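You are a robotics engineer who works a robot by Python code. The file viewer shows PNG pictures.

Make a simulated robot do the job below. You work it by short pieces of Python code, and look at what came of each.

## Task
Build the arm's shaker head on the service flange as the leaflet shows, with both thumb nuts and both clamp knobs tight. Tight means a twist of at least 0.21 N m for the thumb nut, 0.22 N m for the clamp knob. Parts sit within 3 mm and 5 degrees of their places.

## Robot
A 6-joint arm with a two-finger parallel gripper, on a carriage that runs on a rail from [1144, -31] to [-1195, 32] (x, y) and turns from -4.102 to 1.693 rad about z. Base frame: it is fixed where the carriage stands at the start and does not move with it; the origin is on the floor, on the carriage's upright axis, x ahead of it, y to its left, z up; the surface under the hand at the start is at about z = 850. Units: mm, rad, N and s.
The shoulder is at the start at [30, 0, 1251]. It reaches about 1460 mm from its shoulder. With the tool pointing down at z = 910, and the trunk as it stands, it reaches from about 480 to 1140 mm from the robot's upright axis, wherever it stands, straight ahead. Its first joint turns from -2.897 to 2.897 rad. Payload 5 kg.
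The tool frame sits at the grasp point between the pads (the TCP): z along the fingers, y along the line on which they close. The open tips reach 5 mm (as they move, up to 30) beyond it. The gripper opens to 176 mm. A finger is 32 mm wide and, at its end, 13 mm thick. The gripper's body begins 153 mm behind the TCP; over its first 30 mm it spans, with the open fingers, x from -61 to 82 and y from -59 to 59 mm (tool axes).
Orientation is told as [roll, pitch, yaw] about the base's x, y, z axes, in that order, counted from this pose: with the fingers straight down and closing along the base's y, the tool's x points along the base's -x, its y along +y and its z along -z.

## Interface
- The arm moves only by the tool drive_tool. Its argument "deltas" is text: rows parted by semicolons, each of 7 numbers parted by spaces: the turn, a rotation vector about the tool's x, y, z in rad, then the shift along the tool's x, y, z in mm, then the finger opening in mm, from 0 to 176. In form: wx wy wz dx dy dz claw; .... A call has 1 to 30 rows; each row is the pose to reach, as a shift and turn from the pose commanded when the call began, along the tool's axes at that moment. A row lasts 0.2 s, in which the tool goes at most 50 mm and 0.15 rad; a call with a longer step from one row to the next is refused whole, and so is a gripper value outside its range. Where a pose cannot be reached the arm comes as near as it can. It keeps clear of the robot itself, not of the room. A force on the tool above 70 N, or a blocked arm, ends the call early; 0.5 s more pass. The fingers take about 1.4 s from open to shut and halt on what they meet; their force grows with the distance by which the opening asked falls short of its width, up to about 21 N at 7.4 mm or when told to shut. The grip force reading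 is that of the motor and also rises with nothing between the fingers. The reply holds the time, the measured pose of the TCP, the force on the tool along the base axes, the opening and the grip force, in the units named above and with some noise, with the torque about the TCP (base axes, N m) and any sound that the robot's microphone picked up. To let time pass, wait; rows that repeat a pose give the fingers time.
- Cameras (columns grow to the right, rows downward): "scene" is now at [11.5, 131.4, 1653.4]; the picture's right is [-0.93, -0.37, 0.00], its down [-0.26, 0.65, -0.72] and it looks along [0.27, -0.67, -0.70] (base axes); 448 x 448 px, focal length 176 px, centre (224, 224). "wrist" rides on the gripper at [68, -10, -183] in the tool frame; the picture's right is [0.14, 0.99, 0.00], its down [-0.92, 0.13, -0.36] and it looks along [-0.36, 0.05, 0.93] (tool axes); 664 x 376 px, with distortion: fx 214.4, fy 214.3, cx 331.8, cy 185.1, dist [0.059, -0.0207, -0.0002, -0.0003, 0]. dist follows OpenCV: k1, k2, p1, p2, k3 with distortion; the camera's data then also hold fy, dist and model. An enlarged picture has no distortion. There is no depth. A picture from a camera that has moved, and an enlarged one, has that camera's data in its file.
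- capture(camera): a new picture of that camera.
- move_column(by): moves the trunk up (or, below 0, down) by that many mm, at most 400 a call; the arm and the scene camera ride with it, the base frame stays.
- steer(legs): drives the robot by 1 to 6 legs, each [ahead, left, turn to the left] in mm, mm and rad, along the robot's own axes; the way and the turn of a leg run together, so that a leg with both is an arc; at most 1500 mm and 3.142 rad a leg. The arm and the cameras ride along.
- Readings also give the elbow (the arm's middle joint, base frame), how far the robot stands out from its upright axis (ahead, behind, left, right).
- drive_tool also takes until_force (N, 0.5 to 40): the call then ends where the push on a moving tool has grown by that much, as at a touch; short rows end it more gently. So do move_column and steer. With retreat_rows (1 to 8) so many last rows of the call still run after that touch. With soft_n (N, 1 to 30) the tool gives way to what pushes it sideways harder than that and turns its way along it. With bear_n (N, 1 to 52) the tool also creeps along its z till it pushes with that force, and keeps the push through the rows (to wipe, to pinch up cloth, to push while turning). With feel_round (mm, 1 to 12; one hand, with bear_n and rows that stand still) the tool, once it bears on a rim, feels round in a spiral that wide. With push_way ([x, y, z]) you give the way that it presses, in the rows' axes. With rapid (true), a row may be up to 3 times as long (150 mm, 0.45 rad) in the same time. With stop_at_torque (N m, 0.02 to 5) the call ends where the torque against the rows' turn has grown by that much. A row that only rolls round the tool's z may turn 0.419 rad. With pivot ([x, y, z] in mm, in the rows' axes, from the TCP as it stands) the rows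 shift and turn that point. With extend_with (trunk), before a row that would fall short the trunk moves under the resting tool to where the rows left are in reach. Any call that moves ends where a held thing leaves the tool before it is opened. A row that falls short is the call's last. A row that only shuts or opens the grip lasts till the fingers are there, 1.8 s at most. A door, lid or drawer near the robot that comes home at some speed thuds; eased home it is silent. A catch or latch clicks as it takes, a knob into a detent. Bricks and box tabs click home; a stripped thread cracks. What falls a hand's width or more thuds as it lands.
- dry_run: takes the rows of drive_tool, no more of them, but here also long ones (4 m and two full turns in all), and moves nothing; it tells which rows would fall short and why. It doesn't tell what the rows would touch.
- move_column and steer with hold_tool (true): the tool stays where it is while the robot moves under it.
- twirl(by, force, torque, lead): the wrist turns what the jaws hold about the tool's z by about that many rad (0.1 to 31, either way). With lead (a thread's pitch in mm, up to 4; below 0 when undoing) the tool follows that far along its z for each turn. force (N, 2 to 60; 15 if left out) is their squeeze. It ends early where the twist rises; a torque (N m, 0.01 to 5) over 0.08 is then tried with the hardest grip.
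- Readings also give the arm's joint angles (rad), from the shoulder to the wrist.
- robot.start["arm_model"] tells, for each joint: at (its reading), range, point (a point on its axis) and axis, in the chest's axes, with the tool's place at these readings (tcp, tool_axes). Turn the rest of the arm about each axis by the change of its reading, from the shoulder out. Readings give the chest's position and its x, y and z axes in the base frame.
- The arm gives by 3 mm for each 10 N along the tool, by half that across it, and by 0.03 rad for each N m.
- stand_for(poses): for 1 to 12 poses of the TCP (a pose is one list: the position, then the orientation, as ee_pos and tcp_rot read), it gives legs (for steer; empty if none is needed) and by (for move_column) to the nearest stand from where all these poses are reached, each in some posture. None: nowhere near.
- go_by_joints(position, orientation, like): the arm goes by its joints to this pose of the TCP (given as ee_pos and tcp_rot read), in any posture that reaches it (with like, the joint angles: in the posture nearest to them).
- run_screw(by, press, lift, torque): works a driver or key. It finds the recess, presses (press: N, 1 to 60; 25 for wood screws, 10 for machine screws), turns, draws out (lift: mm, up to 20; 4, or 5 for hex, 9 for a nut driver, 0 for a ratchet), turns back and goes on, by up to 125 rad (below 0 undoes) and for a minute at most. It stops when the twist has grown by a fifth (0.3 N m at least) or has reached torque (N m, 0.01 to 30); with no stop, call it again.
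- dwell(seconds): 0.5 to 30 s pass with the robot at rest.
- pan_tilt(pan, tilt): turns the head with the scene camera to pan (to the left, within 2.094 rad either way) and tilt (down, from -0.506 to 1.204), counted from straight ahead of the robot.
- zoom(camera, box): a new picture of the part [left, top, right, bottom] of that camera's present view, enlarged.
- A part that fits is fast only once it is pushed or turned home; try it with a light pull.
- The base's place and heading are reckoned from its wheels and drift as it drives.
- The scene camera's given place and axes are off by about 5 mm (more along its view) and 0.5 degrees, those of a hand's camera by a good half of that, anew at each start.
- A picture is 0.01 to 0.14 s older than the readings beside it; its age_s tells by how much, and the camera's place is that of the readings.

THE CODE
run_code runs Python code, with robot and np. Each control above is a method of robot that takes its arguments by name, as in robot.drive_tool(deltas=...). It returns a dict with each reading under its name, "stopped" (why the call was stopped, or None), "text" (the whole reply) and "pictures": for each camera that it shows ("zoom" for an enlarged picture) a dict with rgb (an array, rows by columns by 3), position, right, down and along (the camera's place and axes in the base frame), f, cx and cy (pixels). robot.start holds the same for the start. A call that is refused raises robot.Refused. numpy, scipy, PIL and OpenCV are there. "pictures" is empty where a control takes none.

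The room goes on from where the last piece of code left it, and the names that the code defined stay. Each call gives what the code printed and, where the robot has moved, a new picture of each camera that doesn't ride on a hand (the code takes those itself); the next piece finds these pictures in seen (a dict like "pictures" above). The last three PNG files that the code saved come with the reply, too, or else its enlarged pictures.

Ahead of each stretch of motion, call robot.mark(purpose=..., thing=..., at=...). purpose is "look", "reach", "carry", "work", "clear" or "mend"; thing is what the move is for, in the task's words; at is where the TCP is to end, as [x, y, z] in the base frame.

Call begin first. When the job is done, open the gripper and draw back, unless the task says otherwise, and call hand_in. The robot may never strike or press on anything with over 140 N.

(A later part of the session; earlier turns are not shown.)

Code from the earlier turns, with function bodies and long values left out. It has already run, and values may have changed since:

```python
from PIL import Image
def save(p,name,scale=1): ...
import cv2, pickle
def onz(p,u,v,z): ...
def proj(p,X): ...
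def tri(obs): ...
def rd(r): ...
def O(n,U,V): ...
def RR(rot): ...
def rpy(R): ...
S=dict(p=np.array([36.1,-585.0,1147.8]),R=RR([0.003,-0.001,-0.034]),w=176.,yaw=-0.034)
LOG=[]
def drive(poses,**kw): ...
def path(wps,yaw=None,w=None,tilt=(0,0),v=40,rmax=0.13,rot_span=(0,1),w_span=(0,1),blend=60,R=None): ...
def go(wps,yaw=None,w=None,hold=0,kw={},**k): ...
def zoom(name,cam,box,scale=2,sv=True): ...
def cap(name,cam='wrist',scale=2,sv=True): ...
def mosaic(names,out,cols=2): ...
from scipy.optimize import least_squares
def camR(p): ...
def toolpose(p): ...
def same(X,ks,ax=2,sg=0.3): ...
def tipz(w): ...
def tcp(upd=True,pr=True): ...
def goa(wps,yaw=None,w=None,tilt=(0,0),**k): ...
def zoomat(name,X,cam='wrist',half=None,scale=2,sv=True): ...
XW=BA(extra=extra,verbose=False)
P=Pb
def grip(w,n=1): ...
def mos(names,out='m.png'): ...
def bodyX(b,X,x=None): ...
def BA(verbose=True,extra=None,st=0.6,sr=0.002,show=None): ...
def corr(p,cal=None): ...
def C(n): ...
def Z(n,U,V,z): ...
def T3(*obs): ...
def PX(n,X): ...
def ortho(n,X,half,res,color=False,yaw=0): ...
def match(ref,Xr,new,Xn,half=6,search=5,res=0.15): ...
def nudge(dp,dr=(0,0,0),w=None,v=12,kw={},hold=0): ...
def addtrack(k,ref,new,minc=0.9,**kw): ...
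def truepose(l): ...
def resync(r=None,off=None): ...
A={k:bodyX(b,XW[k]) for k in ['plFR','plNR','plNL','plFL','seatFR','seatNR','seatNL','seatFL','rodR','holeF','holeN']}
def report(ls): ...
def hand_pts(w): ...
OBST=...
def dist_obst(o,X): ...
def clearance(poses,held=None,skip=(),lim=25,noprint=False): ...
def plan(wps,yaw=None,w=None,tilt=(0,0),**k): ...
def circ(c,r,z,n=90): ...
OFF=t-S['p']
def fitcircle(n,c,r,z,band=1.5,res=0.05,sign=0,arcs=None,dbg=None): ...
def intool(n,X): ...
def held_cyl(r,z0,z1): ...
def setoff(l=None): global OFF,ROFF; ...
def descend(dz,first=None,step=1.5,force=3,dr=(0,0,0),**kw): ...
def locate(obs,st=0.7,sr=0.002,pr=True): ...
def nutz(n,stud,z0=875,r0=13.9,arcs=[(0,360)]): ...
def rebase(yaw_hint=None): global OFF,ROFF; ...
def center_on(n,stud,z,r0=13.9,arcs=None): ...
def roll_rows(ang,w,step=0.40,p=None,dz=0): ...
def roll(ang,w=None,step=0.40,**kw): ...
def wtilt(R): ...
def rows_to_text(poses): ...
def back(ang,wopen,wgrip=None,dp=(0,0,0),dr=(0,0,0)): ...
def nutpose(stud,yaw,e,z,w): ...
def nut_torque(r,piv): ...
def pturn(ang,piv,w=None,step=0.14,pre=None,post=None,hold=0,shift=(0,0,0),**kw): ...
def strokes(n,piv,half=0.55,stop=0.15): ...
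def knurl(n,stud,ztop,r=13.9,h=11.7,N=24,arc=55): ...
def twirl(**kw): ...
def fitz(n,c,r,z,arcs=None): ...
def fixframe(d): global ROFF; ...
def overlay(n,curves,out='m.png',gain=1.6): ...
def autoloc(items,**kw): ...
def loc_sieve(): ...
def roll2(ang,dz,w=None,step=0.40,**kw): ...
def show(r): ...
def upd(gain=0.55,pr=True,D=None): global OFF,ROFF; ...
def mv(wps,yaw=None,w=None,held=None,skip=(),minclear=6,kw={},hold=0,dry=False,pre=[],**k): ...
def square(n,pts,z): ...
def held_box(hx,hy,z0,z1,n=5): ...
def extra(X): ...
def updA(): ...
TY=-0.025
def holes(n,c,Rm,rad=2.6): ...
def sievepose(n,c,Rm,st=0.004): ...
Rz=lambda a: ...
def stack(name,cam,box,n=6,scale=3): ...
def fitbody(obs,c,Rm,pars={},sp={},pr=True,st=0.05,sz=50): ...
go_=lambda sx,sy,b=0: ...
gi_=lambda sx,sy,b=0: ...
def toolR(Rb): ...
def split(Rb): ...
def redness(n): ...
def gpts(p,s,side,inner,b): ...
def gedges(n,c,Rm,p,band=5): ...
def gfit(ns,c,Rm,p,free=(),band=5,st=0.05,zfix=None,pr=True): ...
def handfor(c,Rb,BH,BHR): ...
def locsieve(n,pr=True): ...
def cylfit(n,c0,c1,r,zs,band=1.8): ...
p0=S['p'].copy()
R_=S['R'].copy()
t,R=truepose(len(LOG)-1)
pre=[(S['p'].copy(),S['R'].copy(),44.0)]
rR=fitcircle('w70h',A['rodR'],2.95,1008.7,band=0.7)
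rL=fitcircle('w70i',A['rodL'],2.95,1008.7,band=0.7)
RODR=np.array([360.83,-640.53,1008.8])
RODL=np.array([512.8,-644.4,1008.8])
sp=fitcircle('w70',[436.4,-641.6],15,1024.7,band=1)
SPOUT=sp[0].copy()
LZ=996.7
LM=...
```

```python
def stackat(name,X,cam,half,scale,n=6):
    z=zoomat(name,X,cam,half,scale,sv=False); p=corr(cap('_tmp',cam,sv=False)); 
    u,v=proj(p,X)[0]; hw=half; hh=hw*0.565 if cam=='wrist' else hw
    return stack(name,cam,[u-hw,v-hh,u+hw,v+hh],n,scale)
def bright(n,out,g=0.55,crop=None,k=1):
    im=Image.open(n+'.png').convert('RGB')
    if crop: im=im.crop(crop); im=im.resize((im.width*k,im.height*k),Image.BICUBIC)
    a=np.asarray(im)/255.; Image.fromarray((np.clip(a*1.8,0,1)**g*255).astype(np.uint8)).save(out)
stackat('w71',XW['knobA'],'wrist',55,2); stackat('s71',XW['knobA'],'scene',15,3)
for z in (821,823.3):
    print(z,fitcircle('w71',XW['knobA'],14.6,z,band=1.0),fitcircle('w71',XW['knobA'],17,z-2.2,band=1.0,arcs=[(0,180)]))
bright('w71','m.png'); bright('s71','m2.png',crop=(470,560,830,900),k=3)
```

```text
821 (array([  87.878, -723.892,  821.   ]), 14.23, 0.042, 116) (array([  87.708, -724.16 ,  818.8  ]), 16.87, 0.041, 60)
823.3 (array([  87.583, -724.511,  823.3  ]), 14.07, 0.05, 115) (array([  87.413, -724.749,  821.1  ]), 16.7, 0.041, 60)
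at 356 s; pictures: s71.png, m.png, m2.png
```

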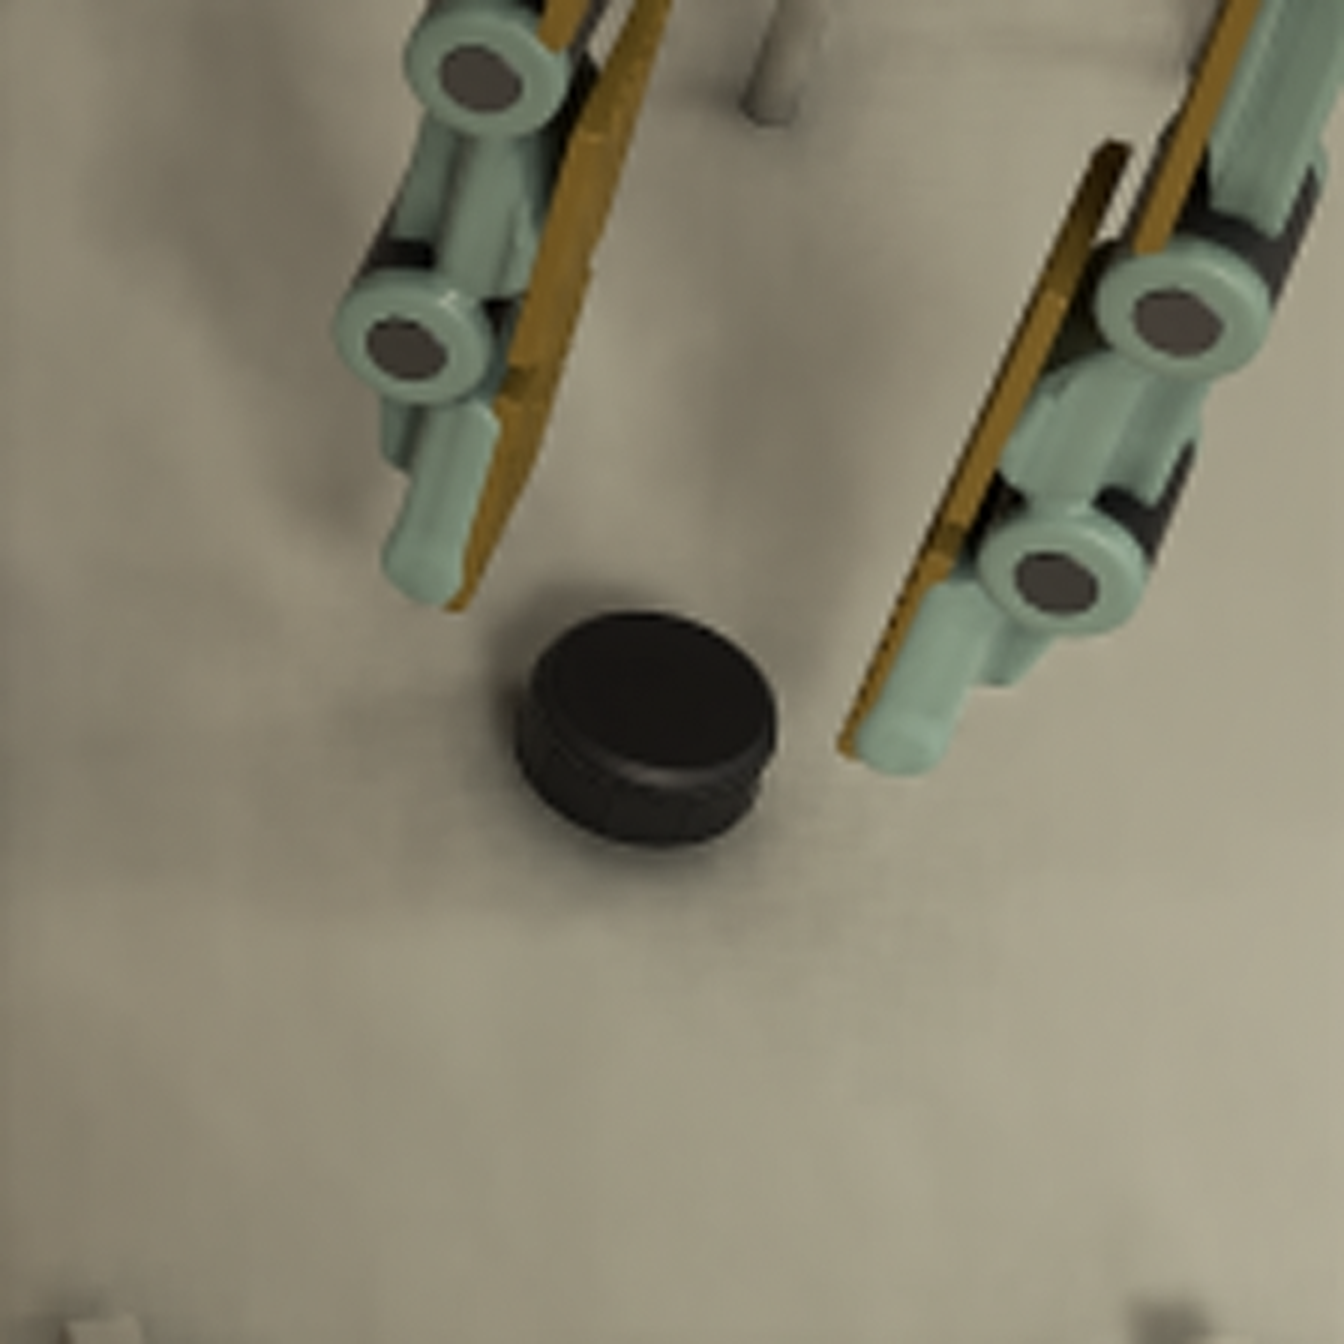

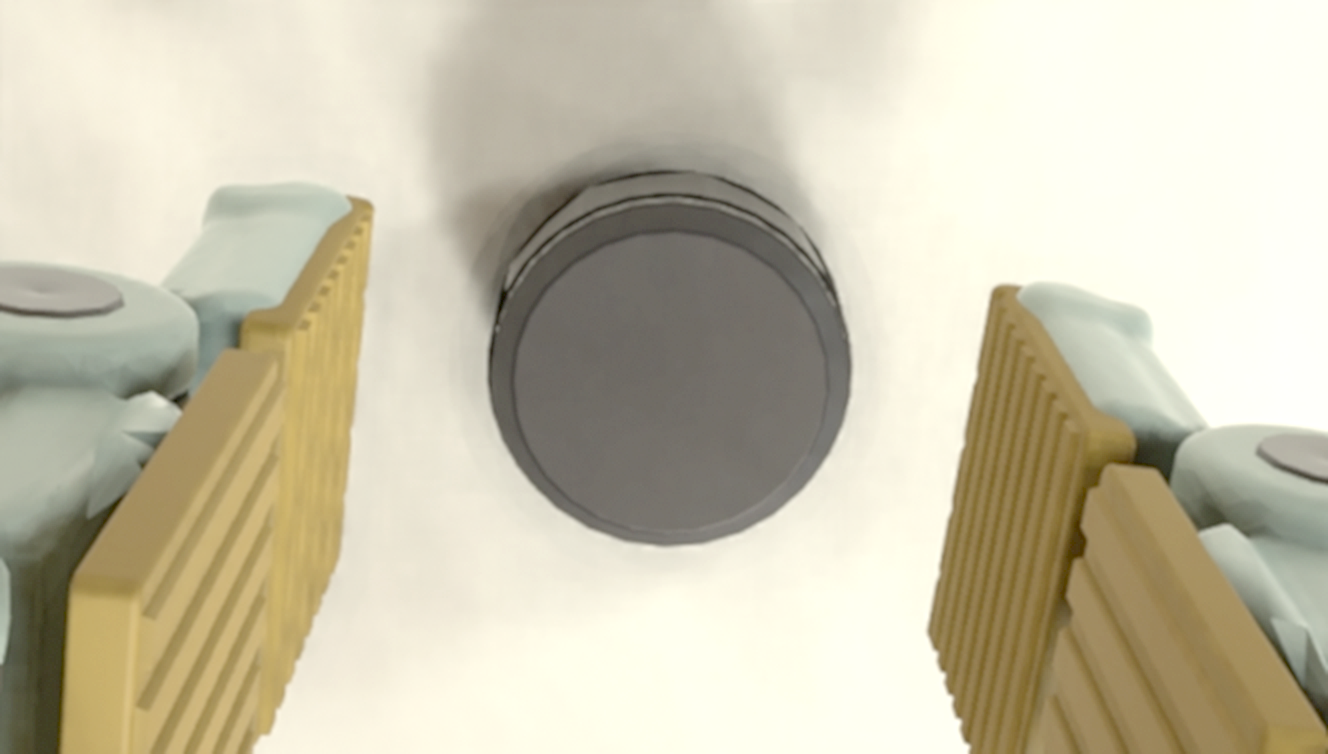

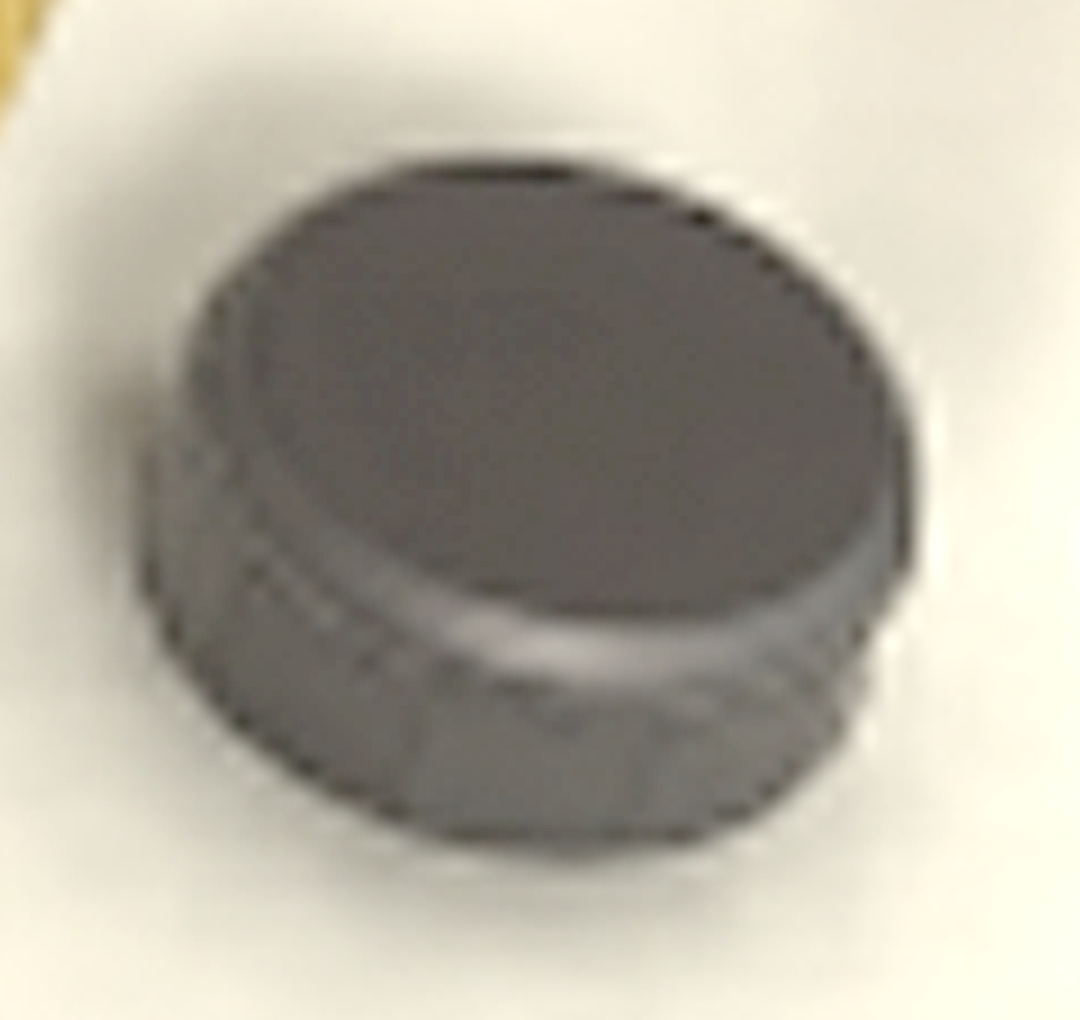

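```python
kc=T3(('w71',671,382),('s71',658,692)); print(kc); kc=kc[0]
print(fitcircle('w71',kc,14.2,kc[2],band=0.6))
overlay('s71',[circ(kc[:2],14.3,kc[2],24),circ(kc[:2],16.9,kc[2]-2.5,24),circ(kc[:2],16.9,803.3,24),circ(kc[:2],16.9,807,24)],out='m2.png',gain=2.5)
Image.open('m2.png').crop((470,560,830,900)).resize((1080,1020),Image.BICUBIC).save('m2.png')
overlay('w71',[circ(kc[:2],14.3,kc[2],24),circ(kc[:2],16.9,kc[2]-2.5,24),circ(kc[:2],16.9,803.3,24),circ(kc[:2],16.9,807,24)],out='m.png',gain=2.5)
```

```text
(array([  87.516, -724.735,  823.03 ]), [0.18, 0.18])
(array([  87.612, -724.435,  823.03 ]), 14.1, 0.05, 116)
at 356 s; pictures: m2.png, m.png
```

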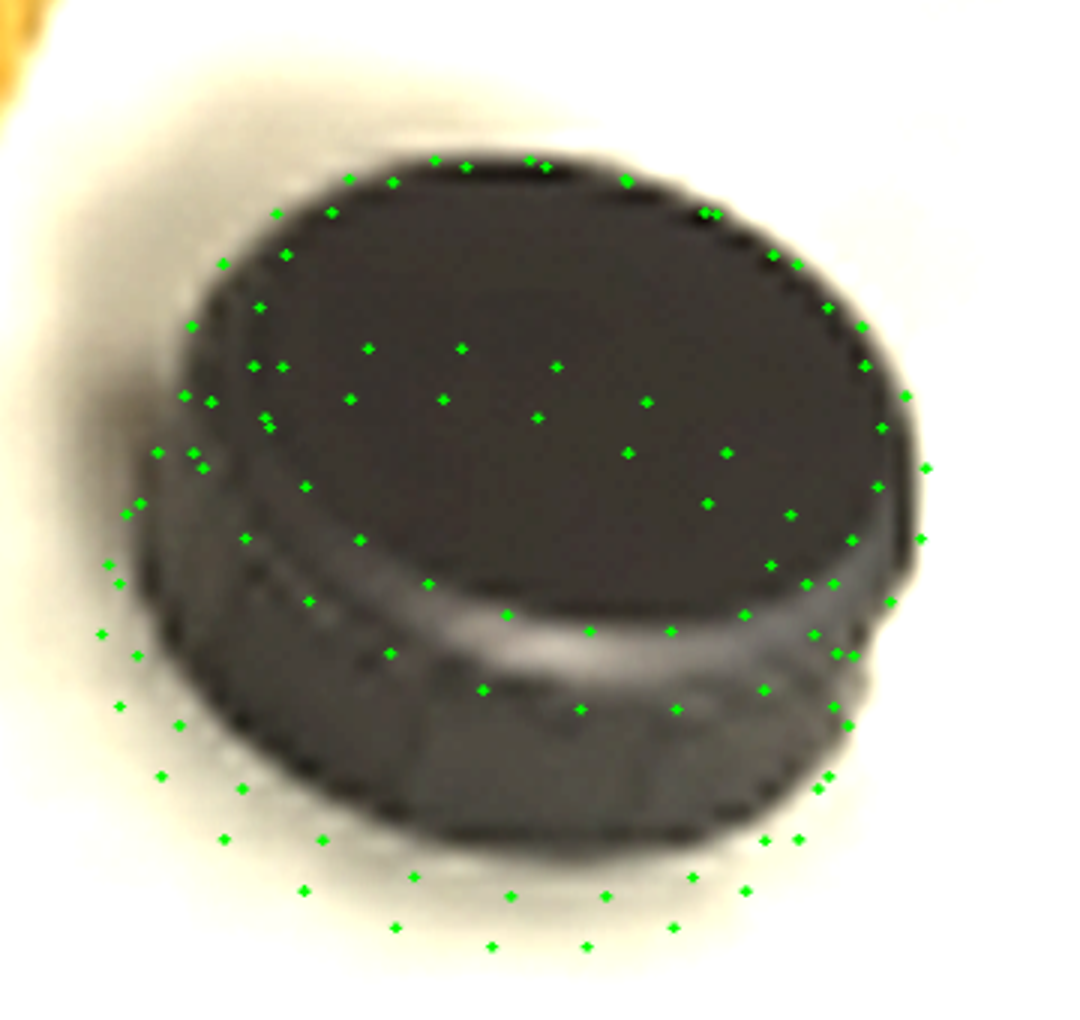

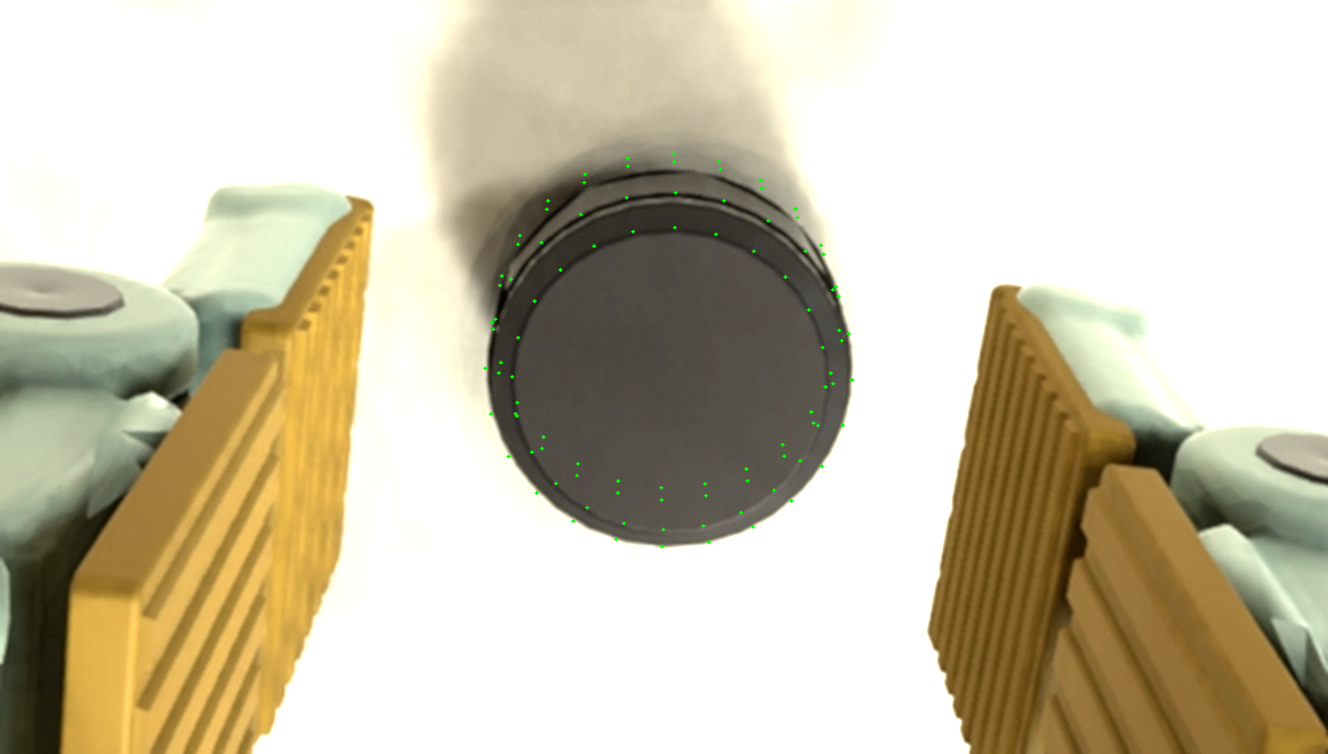

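```python
KA=np.array([87.55,-724.55,823.1])
r=mv([[KA[0],KA[1],850],[KA[0],KA[1],836.6]],w=46,skip=('knobA','board'),v=18,hold=1)
zoomat('w72',KA,'wrist',55,sv=False)
f=fitcircle('w72',KA,14.1,823.1,band=1.2); e=intool('w72',f[0]); print(f,e)
if abs(e[1])<1.2 and abs(e[0])<1.5:
    grip(24); upd()
stackat('w73',KA,'wrist',55,2,n=3)
f=fitcircle('w73',f[0],14.1,823.1,band=1.0); print(f,intool('w73',f[0]))
zoomat('s73',KA,'scene',15,3)
```

```text
rows 3 clear {'bench': (8.5, 1)}
t 357.5  ee [87.8, -724.6, 836.3] F [0.2, -0.4, -0.7] T [0.0, 0.0, -0.04] w 45.5 0.2 
  est [  87.65 -724.62  836.29] tilt [-0. -0.] yaw 0.9449 meas off [-0.94 -1.84  6.28]
(array([  87.492, -724.372,  823.1  ]), 14.82, 0.145, 99) [-0.108  0.279 13.187]
t 358.2  ee [87.9, -724.5, 836.4] F [0.8, 0.0, 0.7] T [-0.01, 0.02, 0.0] w 33.4 17.9 mean force: [-0.32, -0.01, 0.06]
  est [  87.72 -724.59  836.19] tilt [-0. -0.] yaw 0.9448 meas off [-0.9  -1.75  6.33]
(array([  87.061, -725.045,  823.1  ]), 14.33, 0.096, 115) [ 0.748  0.273 13.085]
at 358 s; pictures: scene, w73.png, s73.png
```

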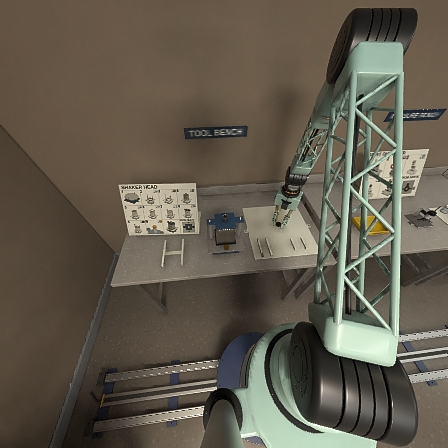

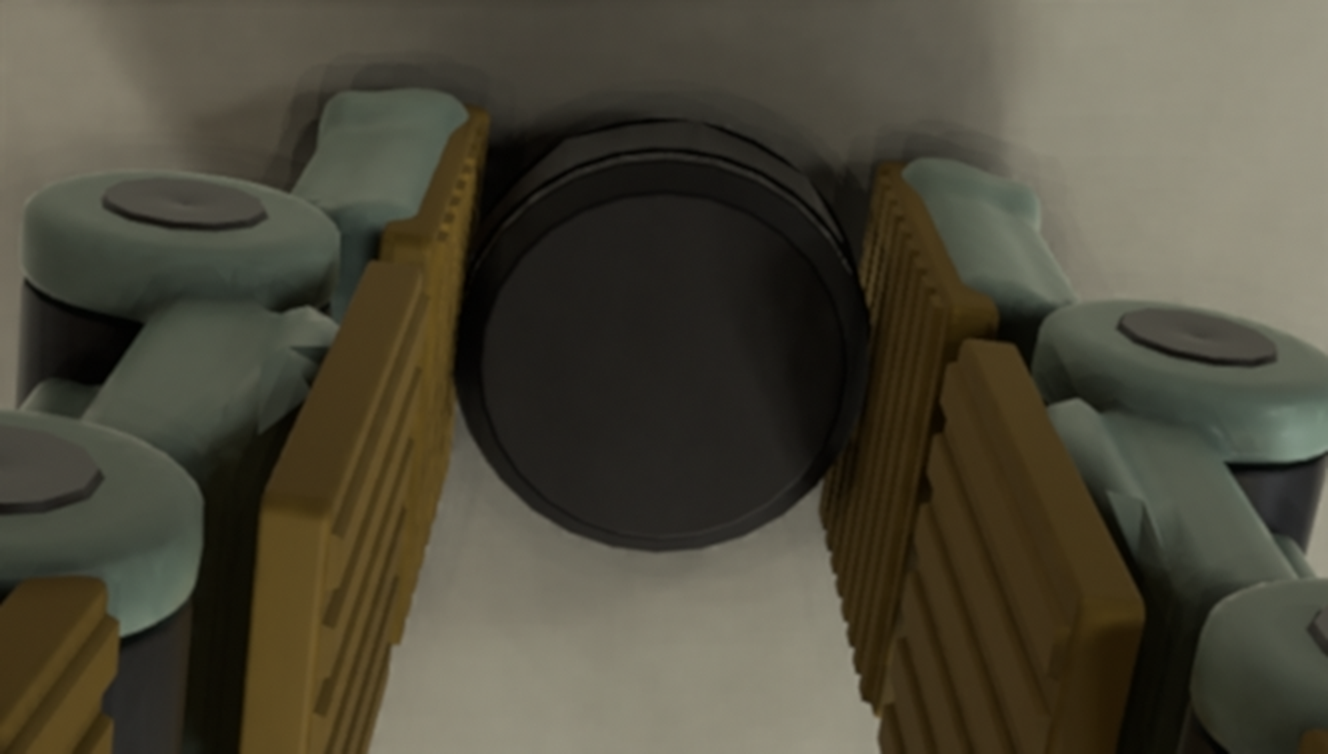

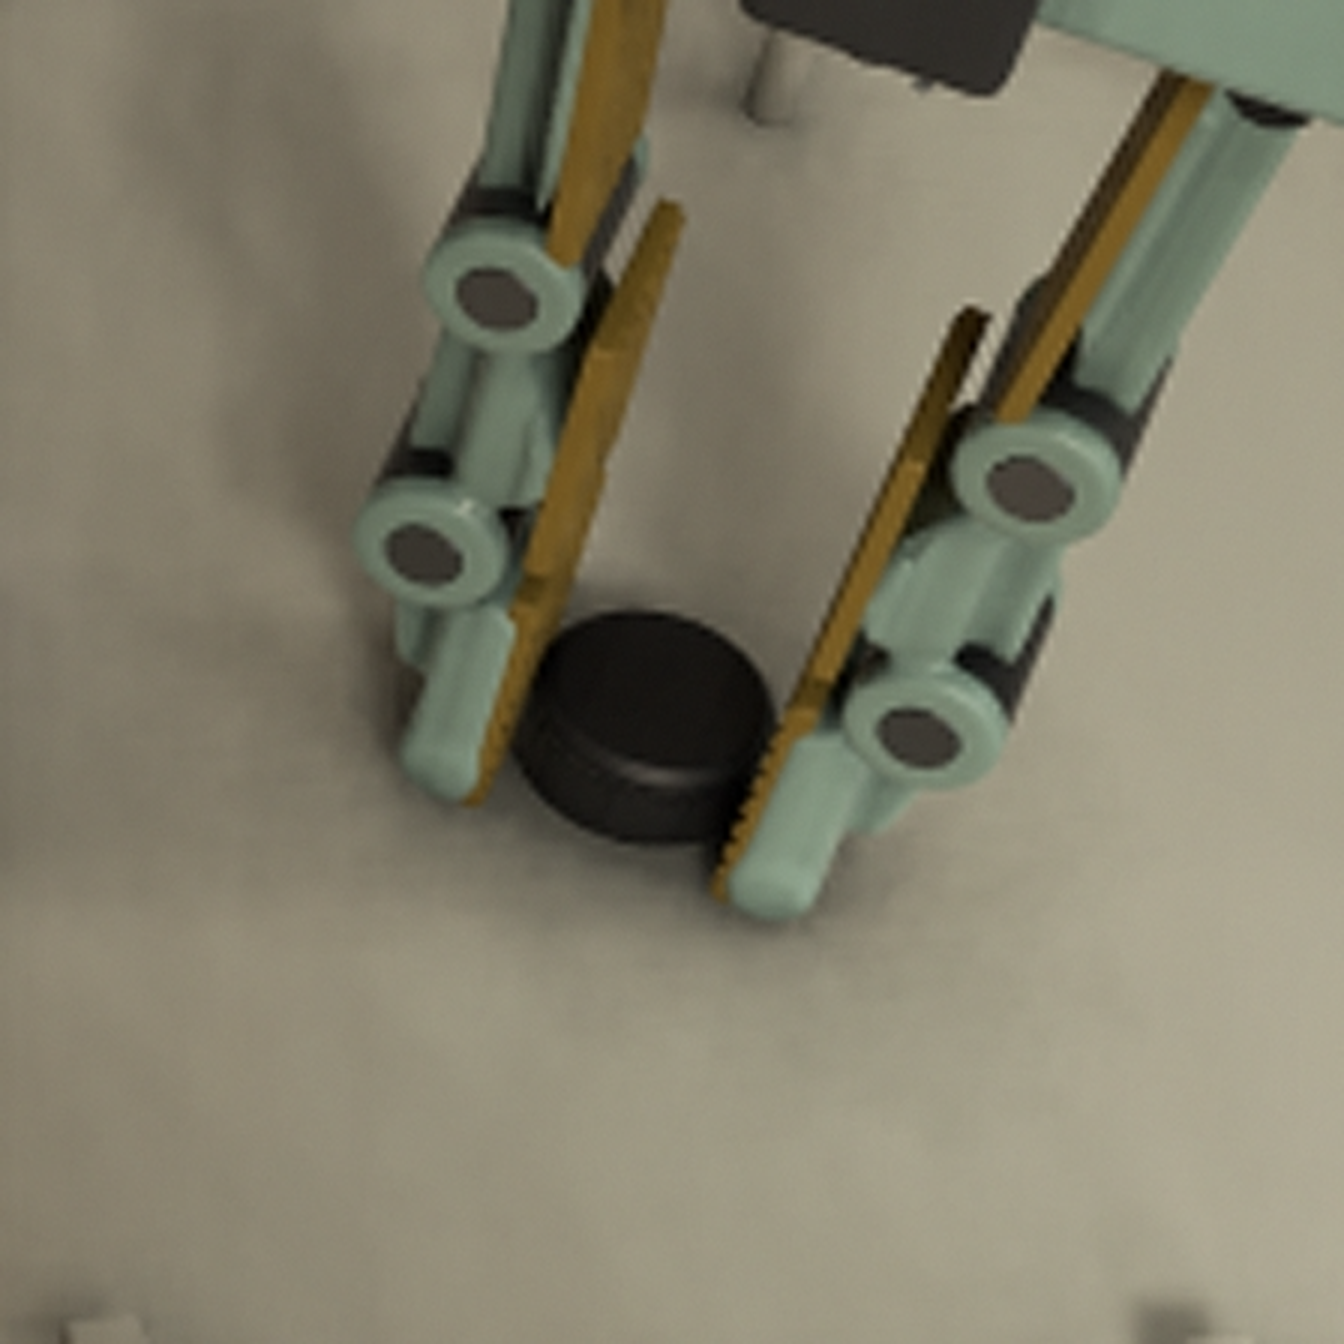

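```python
def knobfit(n,c,zt,pr=True):
    c=np.array([c[0],c[1],zt],float); im=cv2.GaussianBlur(np.asarray(P[n]['rgb']).astype(np.float32).mean(2),(0,0),0.7); cam=C(n)
    a=np.linspace(0,2*np.pi,120,endpoint=False); r=14.15; band=1.0
    for it in range(4):
        rr=np.arange(r-band,r+band,0.04)
        pts=np.stack([c[0]+np.outer(np.cos(a),rr),c[1]+np.outer(np.sin(a),rr),np.full((len(a),len(rr)),zt)],-1)
        uv=(proj(cam,pts.reshape(-1,3))-0.5).astype(np.float32).reshape(len(a),len(rr),2)
        v=cv2.remap(im,uv[...,0],uv[...,1],cv2.INTER_CUBIC); v=(v+np.roll(v,1,0)+np.roll(v,-1,0))/3
        g=np.gradient(v,axis=1); k=g.argmin(1); E=pts[np.arange(len(a)),k][:,:2]; ok=(k>1)&(k<len(rr)-2)
        f=least_squares(lambda x:np.hypot(*(E[ok]-x[:2]).T)-x[2],[c[0],c[1],r],loss='cauchy',f_scale=0.08); c[:2]=f.x[:2]; r=f.x[2]; band=max(0.45,band*0.6)
    o=fitcircle(n,c,16.7,zt-2.2,band=0.7,arcs=[(25,155)])
    if pr: print(n,'disc',c.round(2),round(r,2),np.median(np.abs(f.fun)).round(3),ok.sum(),'tool',intool(n,c).round(2),'| outer',o[0].round(2),o[1:],intool(n,o[0]).round(2))
    return c,r
for n in ('w71','w72','w73'): knobfit(n,KA,823.1)
c,r_=knobfit('w73',KA,823.1)
overlay('w73',[circ(c[:2],r_,823.1,24),circ(c[:2],16.7,820.9,24)],gain=3)
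```

```text
w71 disc [  87.6  -724.32  823.1 ] 14.18 0.04 120 tool [-1.47  1.29 46.68] | outer [  87.54 -724.43  820.9 ] (16.46, 0.043, 43) [-1.34  1.28 48.88]
w72 disc [  86.92 -724.85  823.1 ] 14.22 0.037 120 tool [ 0.62  0.47 13.19] | outer [  86.91 -725.    820.9 ] (16.5, 0.044, 42) [ 0.74  0.39 15.39]
w73 disc [  87.24 -725.09  823.1 ] 14.21 0.039 120 tool [ 0.68  0.1  13.09] | outer [  87.31 -725.2   820.9 ] (16.4, 0.046, 42) [ 0.73 -0.02 15.29]
w73 disc [  87.24 -725.09  823.1 ] 14.21 0.039 120 tool [ 0.68  0.1  13.09] | outer [  87.31 -725.2   820.9 ] (16.4, 0.046, 42) [ 0.73 -0.02 15.29]
at 358 s; pictures: m.png
```

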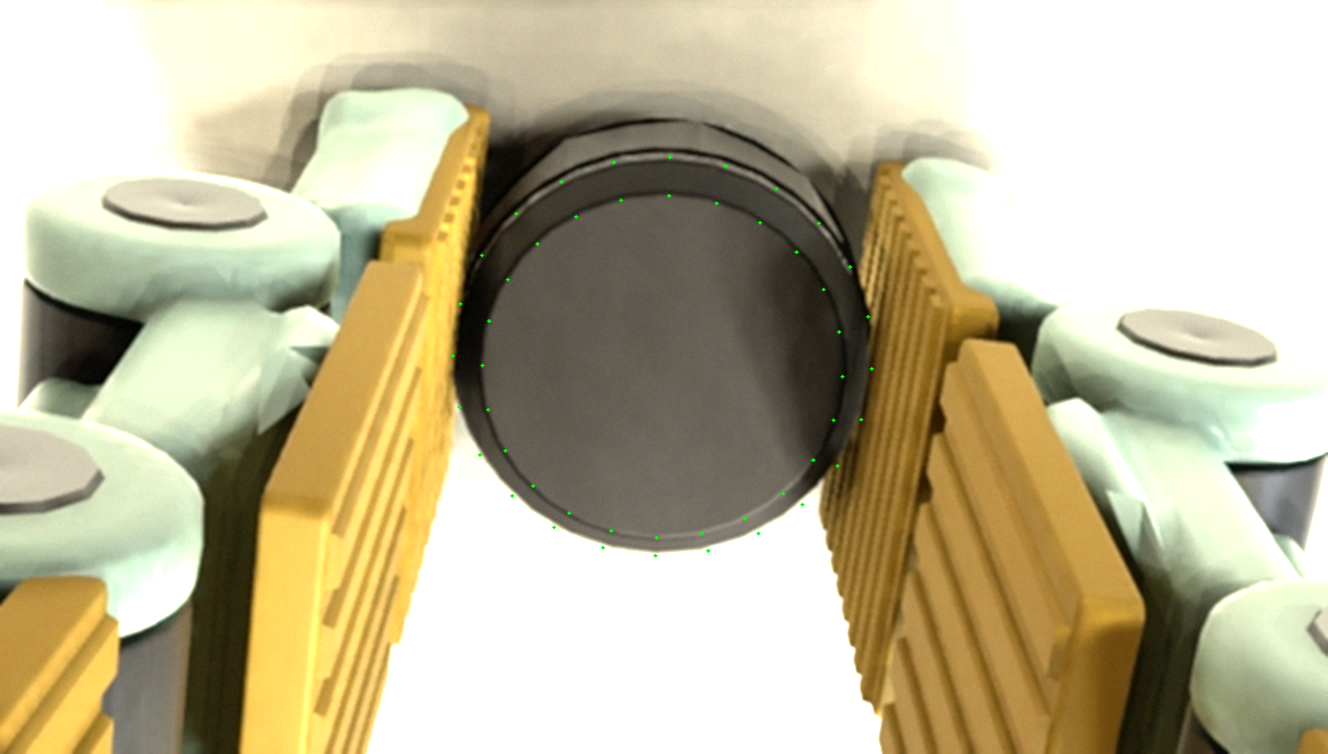

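```python
OBST.pop('knobA')
KH=np.array([0.7,0.05,13.1]); KB=KH+[0,0,19.8]
hk=np.vstack([held_cyl(17,13,26.5),held_cyl(10,26.5,33)])
t,R=truepose(len(LOG)-1); YS=1.58
Rh=RR([0,0,YS]); tp=RODL+[0,0,5]-Rh@KB; print(tp)
robot.mark(purpose='carry',thing='clamp knob',at=list(tp-[0,0,12]))
ps=mv([[t[0],t[1],900],[260,-700,1078],[tp[0],tp[1],1078],tp],yaw=YS,held=hk,skip=('board','bench'),v=42,blend=45,rot_span=(0.2,0.92),dry=True)
print([(round(-1.6+np.arctan2(p[0]-320,-(p[1]+10))+0.029+2.93,2),round(rpy(R_)[2],2)) for p,R_,w_ in ps])
print(robot.dry_run(deltas=rows_to_text(ps))['text'])
```

```text
[ 512.844 -643.7   1046.7  ]
  rows 17 clear {'rodL': (7.5, 16), 'lid': (20.5, 16), 'ears': (17.1, 16), 'spout': (20.4, 13)}
[(np.float64(1.05), np.float64(0.94)), (np.float64(1.05), np.float64(0.94)), (np.float64(1.06), np.float64(0.94)), (np.float64(1.08), np.float64(0.94)), (np.float64(1.12), np.float64(0.99)), (np.float64(1.16), np.float64(1.05)), (np.float64(1.2), np.float64(1.11)), (np.float64(1.24), np.float64(1.18)), (np.float64(1.29), np.float64(1.24)), (np.float64(1.34), np.float64(1.3)), (np.float64(1.4), np.float64(1.37)), (np.float64(1.47), np.float64(1.43)), (np.float64(1.53), np.float64(1.49)), (np.float64(1.59), np.float64(1.56)), (np.float64(1.64), np.float64(1.58)), (np.float64(1.66), np.float64(1.58)), (np.float64(1.66), np.float64(1.58))]
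every row is in reach
at 358 s; pictures: scene
```

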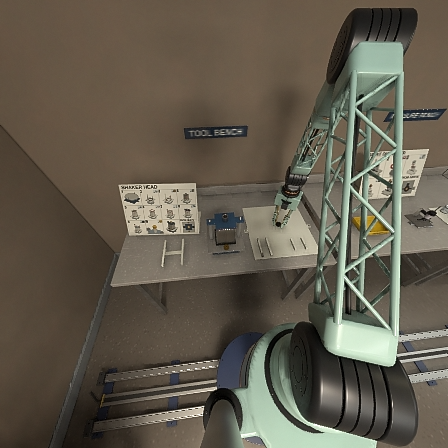

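```python
r=mv([[t[0],t[1],900],[260,-700,1078],[tp[0],tp[1],1078],tp],yaw=YS,held=hk,skip=('board','bench'),v=42,blend=45,rot_span=(0.26,0.97),hold=1)
print(r['joint angles'])
stackat('w74',RODL+[0,0,20],'wrist',55,2,n=3)
zoomat('w74f',RODL+[-30,0,0],'wrist',120)
zoomat('s74',RODL+[-15,0,10],'scene',16,3)
```

```text
rows 18 clear {'rodL': (7.5, 16), 'lid': (20.5, 17), 'ears': (17.1, 17), 'spout': (20.4, 13)}
t 362.1  ee [513.4, -643.1, 1047.6] F [-0.5, 0.4, -0.4] T [-0.04, 0.02, -0.03] w 33.4 18.5 
  est [ 513.2  -642.48 1046.58] tilt [-0.002 -0.005] yaw 1.5791 meas off [-0.53 -0.33  6.27]
[-0.339, 0.555, 0.0, 2.119, 0.012, 0.464, -2.85]
at 362 s; pictures: scene, w74.png, w74f.png, s74.png
```

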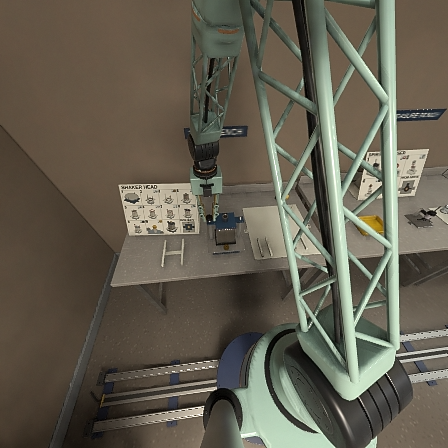

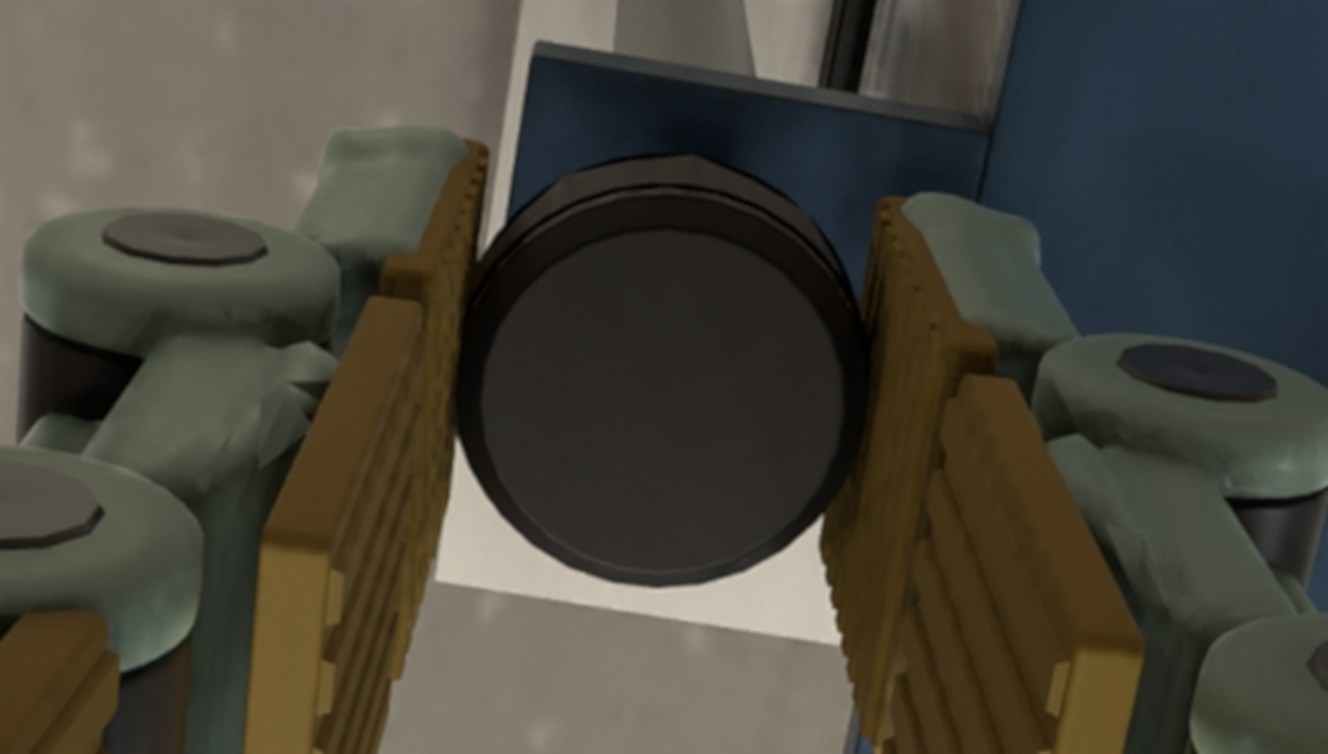

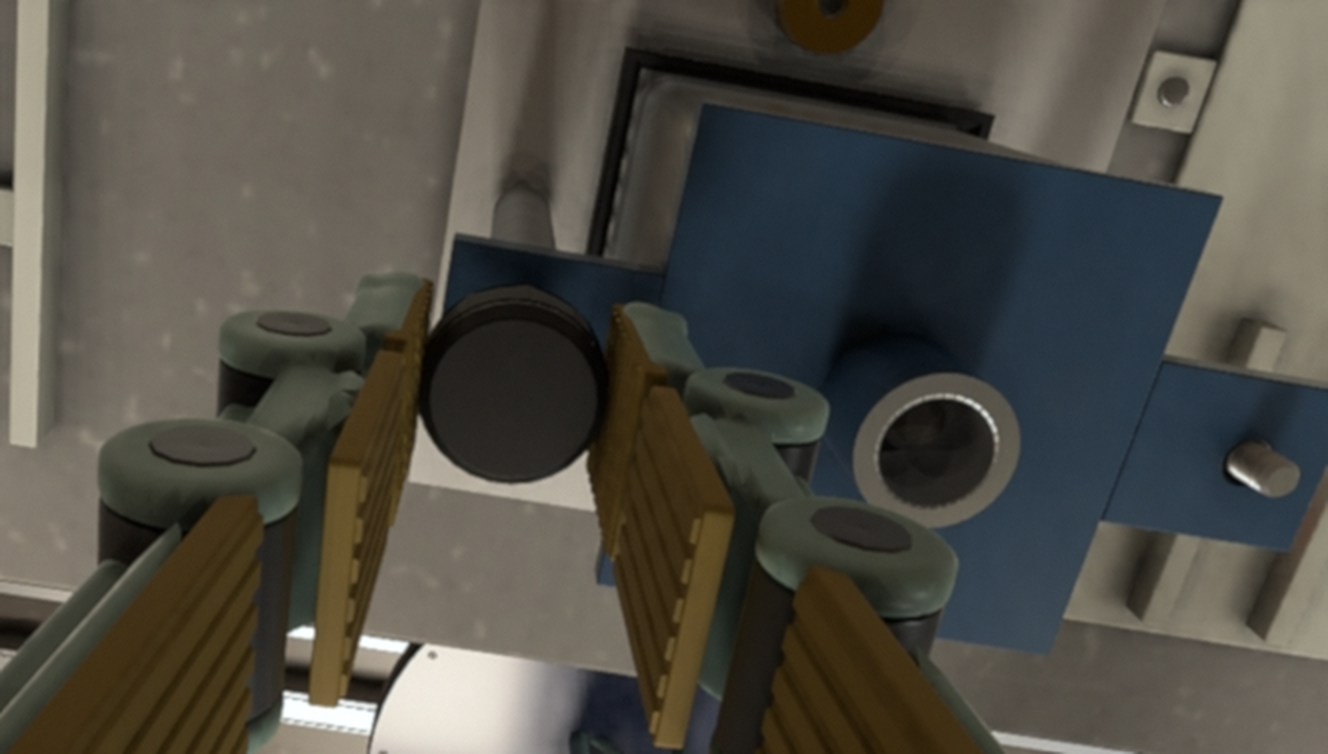

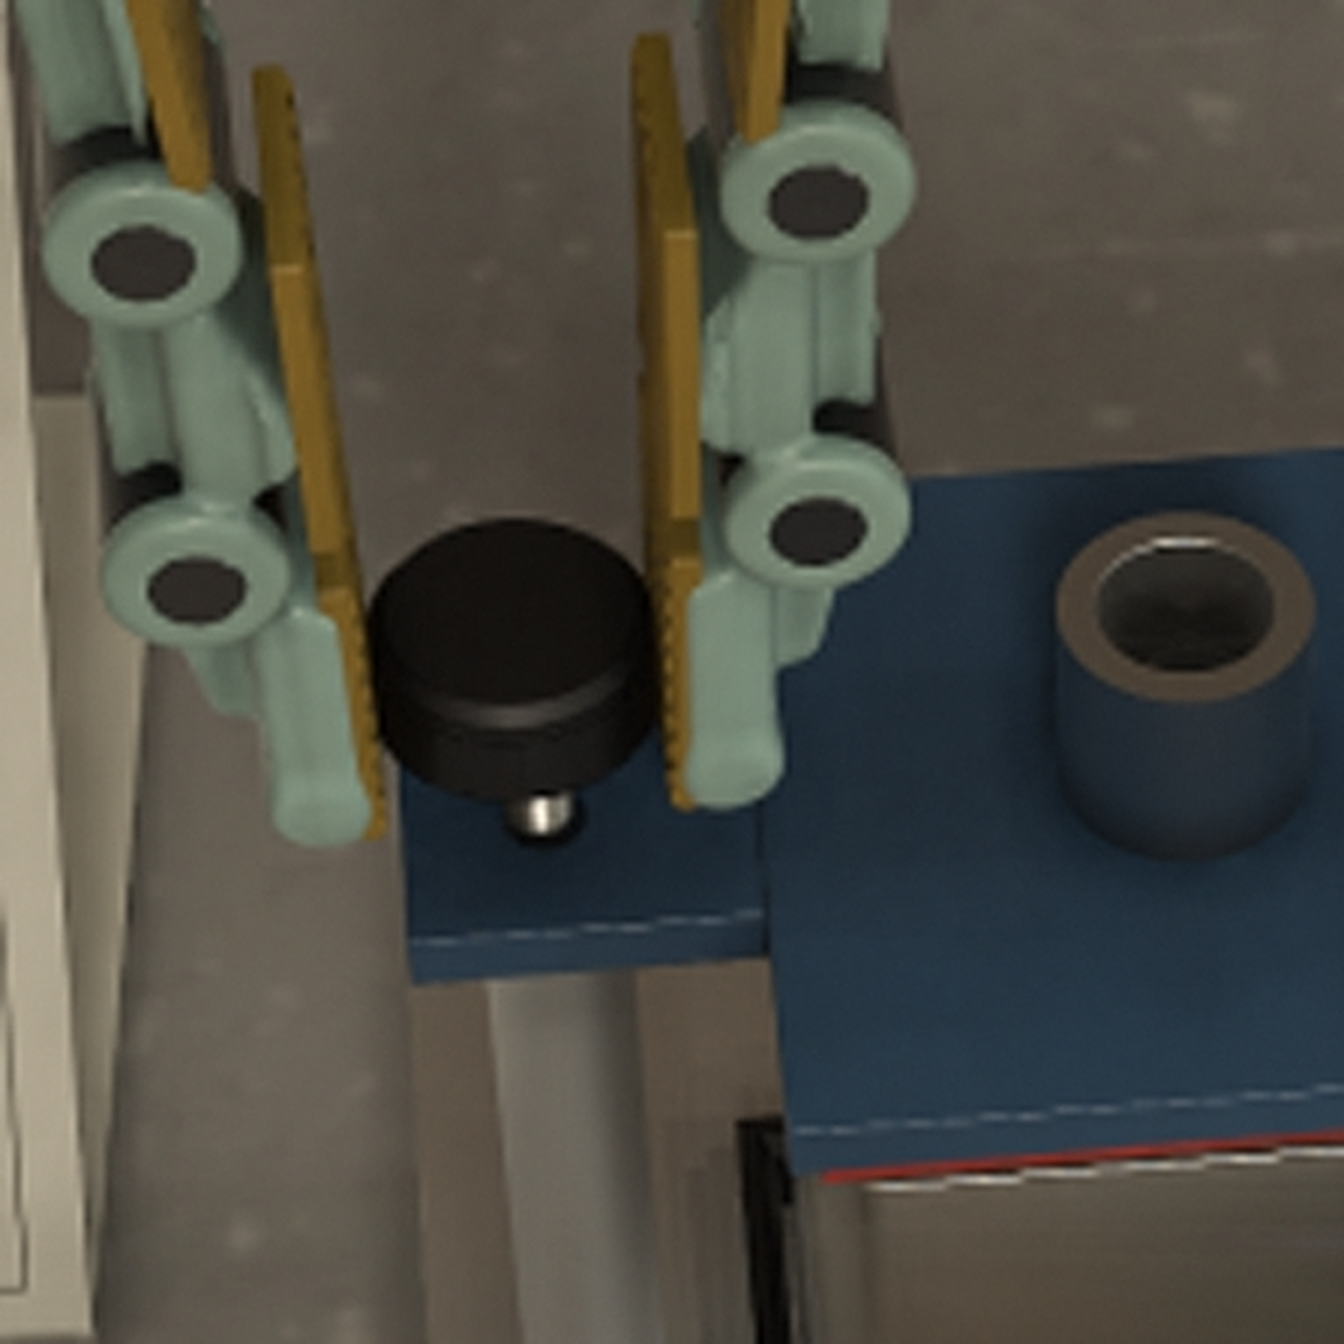

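```python
zoomat('w74s',SPOUT,'wrist',55,sv=False); zoomat('w74r',RODR,'wrist',55,sv=False); zoomat('w74a',XW['screwL'],'wrist',sv=False)
sp=fitcircle('w74s',SPOUT,15,SPOUT[2],band=2.5); rr_=fitcircle('w74r',RODR+sp[0]-SPOUT,2.95,RODR[2],band=0.8); print(sp,rr_)
obs=[(SPOUT,'w74s',*PX('w74s',sp[0])[0]),(RODR,'w74r',*PX('w74r',rr_[0])[0]),(LM['eLF'],'w74',534,54),(LM['iLF'],'w74',991,131),(LM['lRF'],'w74f',1221,198)]
t,R=locate(obs,st=1.0)
c,r_=knobfit('w74',t+R@KH,(t+R@KH)[2]); kb=c+R@[0,0,19.8]; print('hub',kb.round(2),'rod-hub',(RODL-kb).round(2),wtilt(R))
overlay('s74',[circ(c[:2],14.2,c[2],24),circ(c[:2],16.7,c[2]-13,24),circ(RODL[:2],4,LZ,12),circ(SPOUT[:2],15,SPOUT[2],24)],out='m2.png',gain=2.5)
Image.open('m2.png').crop((300,480,800,900)).resize((1250,1050),Image.BICUBIC).save('m2.png')
```

```text
(array([ 435.219, -641.534, 1024.7  ]), 15.04, 0.046, 118) (array([ 359.043, -640.37 , 1008.8  ]), 3.01, 0.059, 102)
located [ 513.59 -641.85 1045.4 ] [-0.007  0.002  1.581] moved [ 0.39  0.63 -1.18] res [-0.  -0.9 -2.2 -0.8 -1.2  0.9  1.2  1.3  4.5 -0.8]
w74 disc [ 513.61 -642.52 1032.31] 14.27 0.035 120 tool [ 0.63  0.08 13.1 ] | outer [ 513.73 -642.64 1030.11] (16.43, 0.038, 43) [ 0.76 -0.02 15.3 ]
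hub [ 513.76 -642.56 1012.51] rod-hub [-0.96 -1.84 -3.71] [-0.002 -0.007]
at 362 s; pictures: m2.png
```

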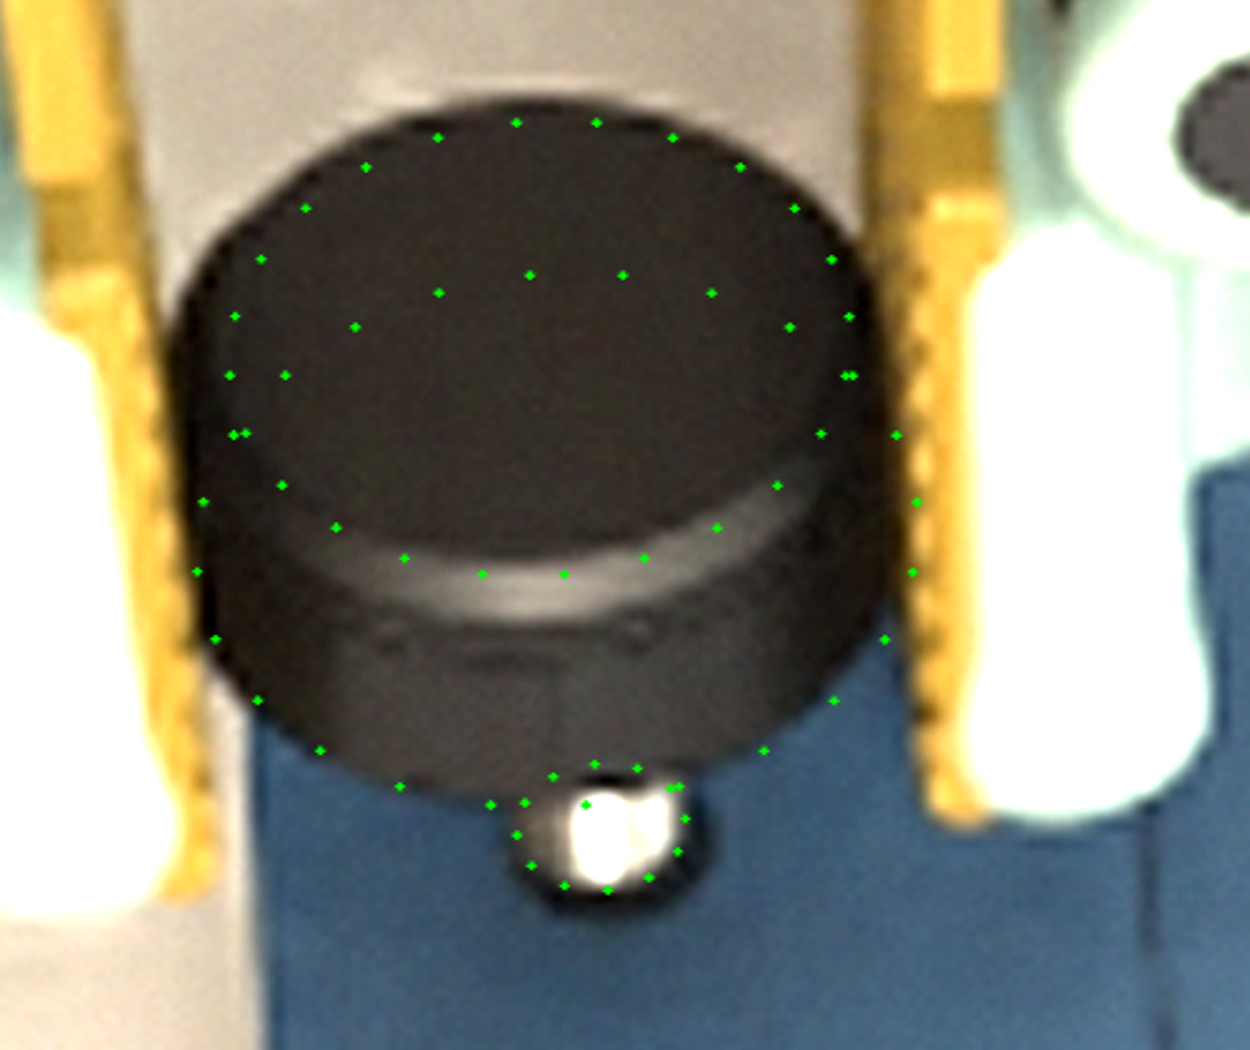

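```python
p0=S['p'].copy(); S0=p0+OFF
r=descend(13,first=[-0.9,-1.85,-1.5],step=1.0,force=3,dr=(0.002,0.006,0))
def loclid(tag,side,far=True):
    zoomat(tag+'s',SPOUT,'wrist',55,sv=False); sp=fitcircle(tag+'s',SPOUT,15,SPOUT[2],band=2.0); print('spout',sp)
    return sp
stackat('w75',RODL+[0,0,10],'wrist',55,2,n=3)
zoomat('s75',RODL+[-15,0,10],'scene',16,3)
print(S0,S['p']+OFF)
```

```text
t 364.3 stopped in row 8: the force on the tool changed by as much a ee [512.3, -644.1, 1041.8] F [0.4, 0.6, 0.7] T [0.02, -0.01, 0.01] w 33.4 18.1 
  est [ 512.59 -644.16 1040.6 ] tilt [0.001 0.001] yaw 1.5792 meas off [-0.45 -1.07  5.33]
[ 513.59  -641.85  1045.404] [ 512.591 -644.16  1040.6  ]
at 364 s; pictures: scene, w75.png, s75.png
```

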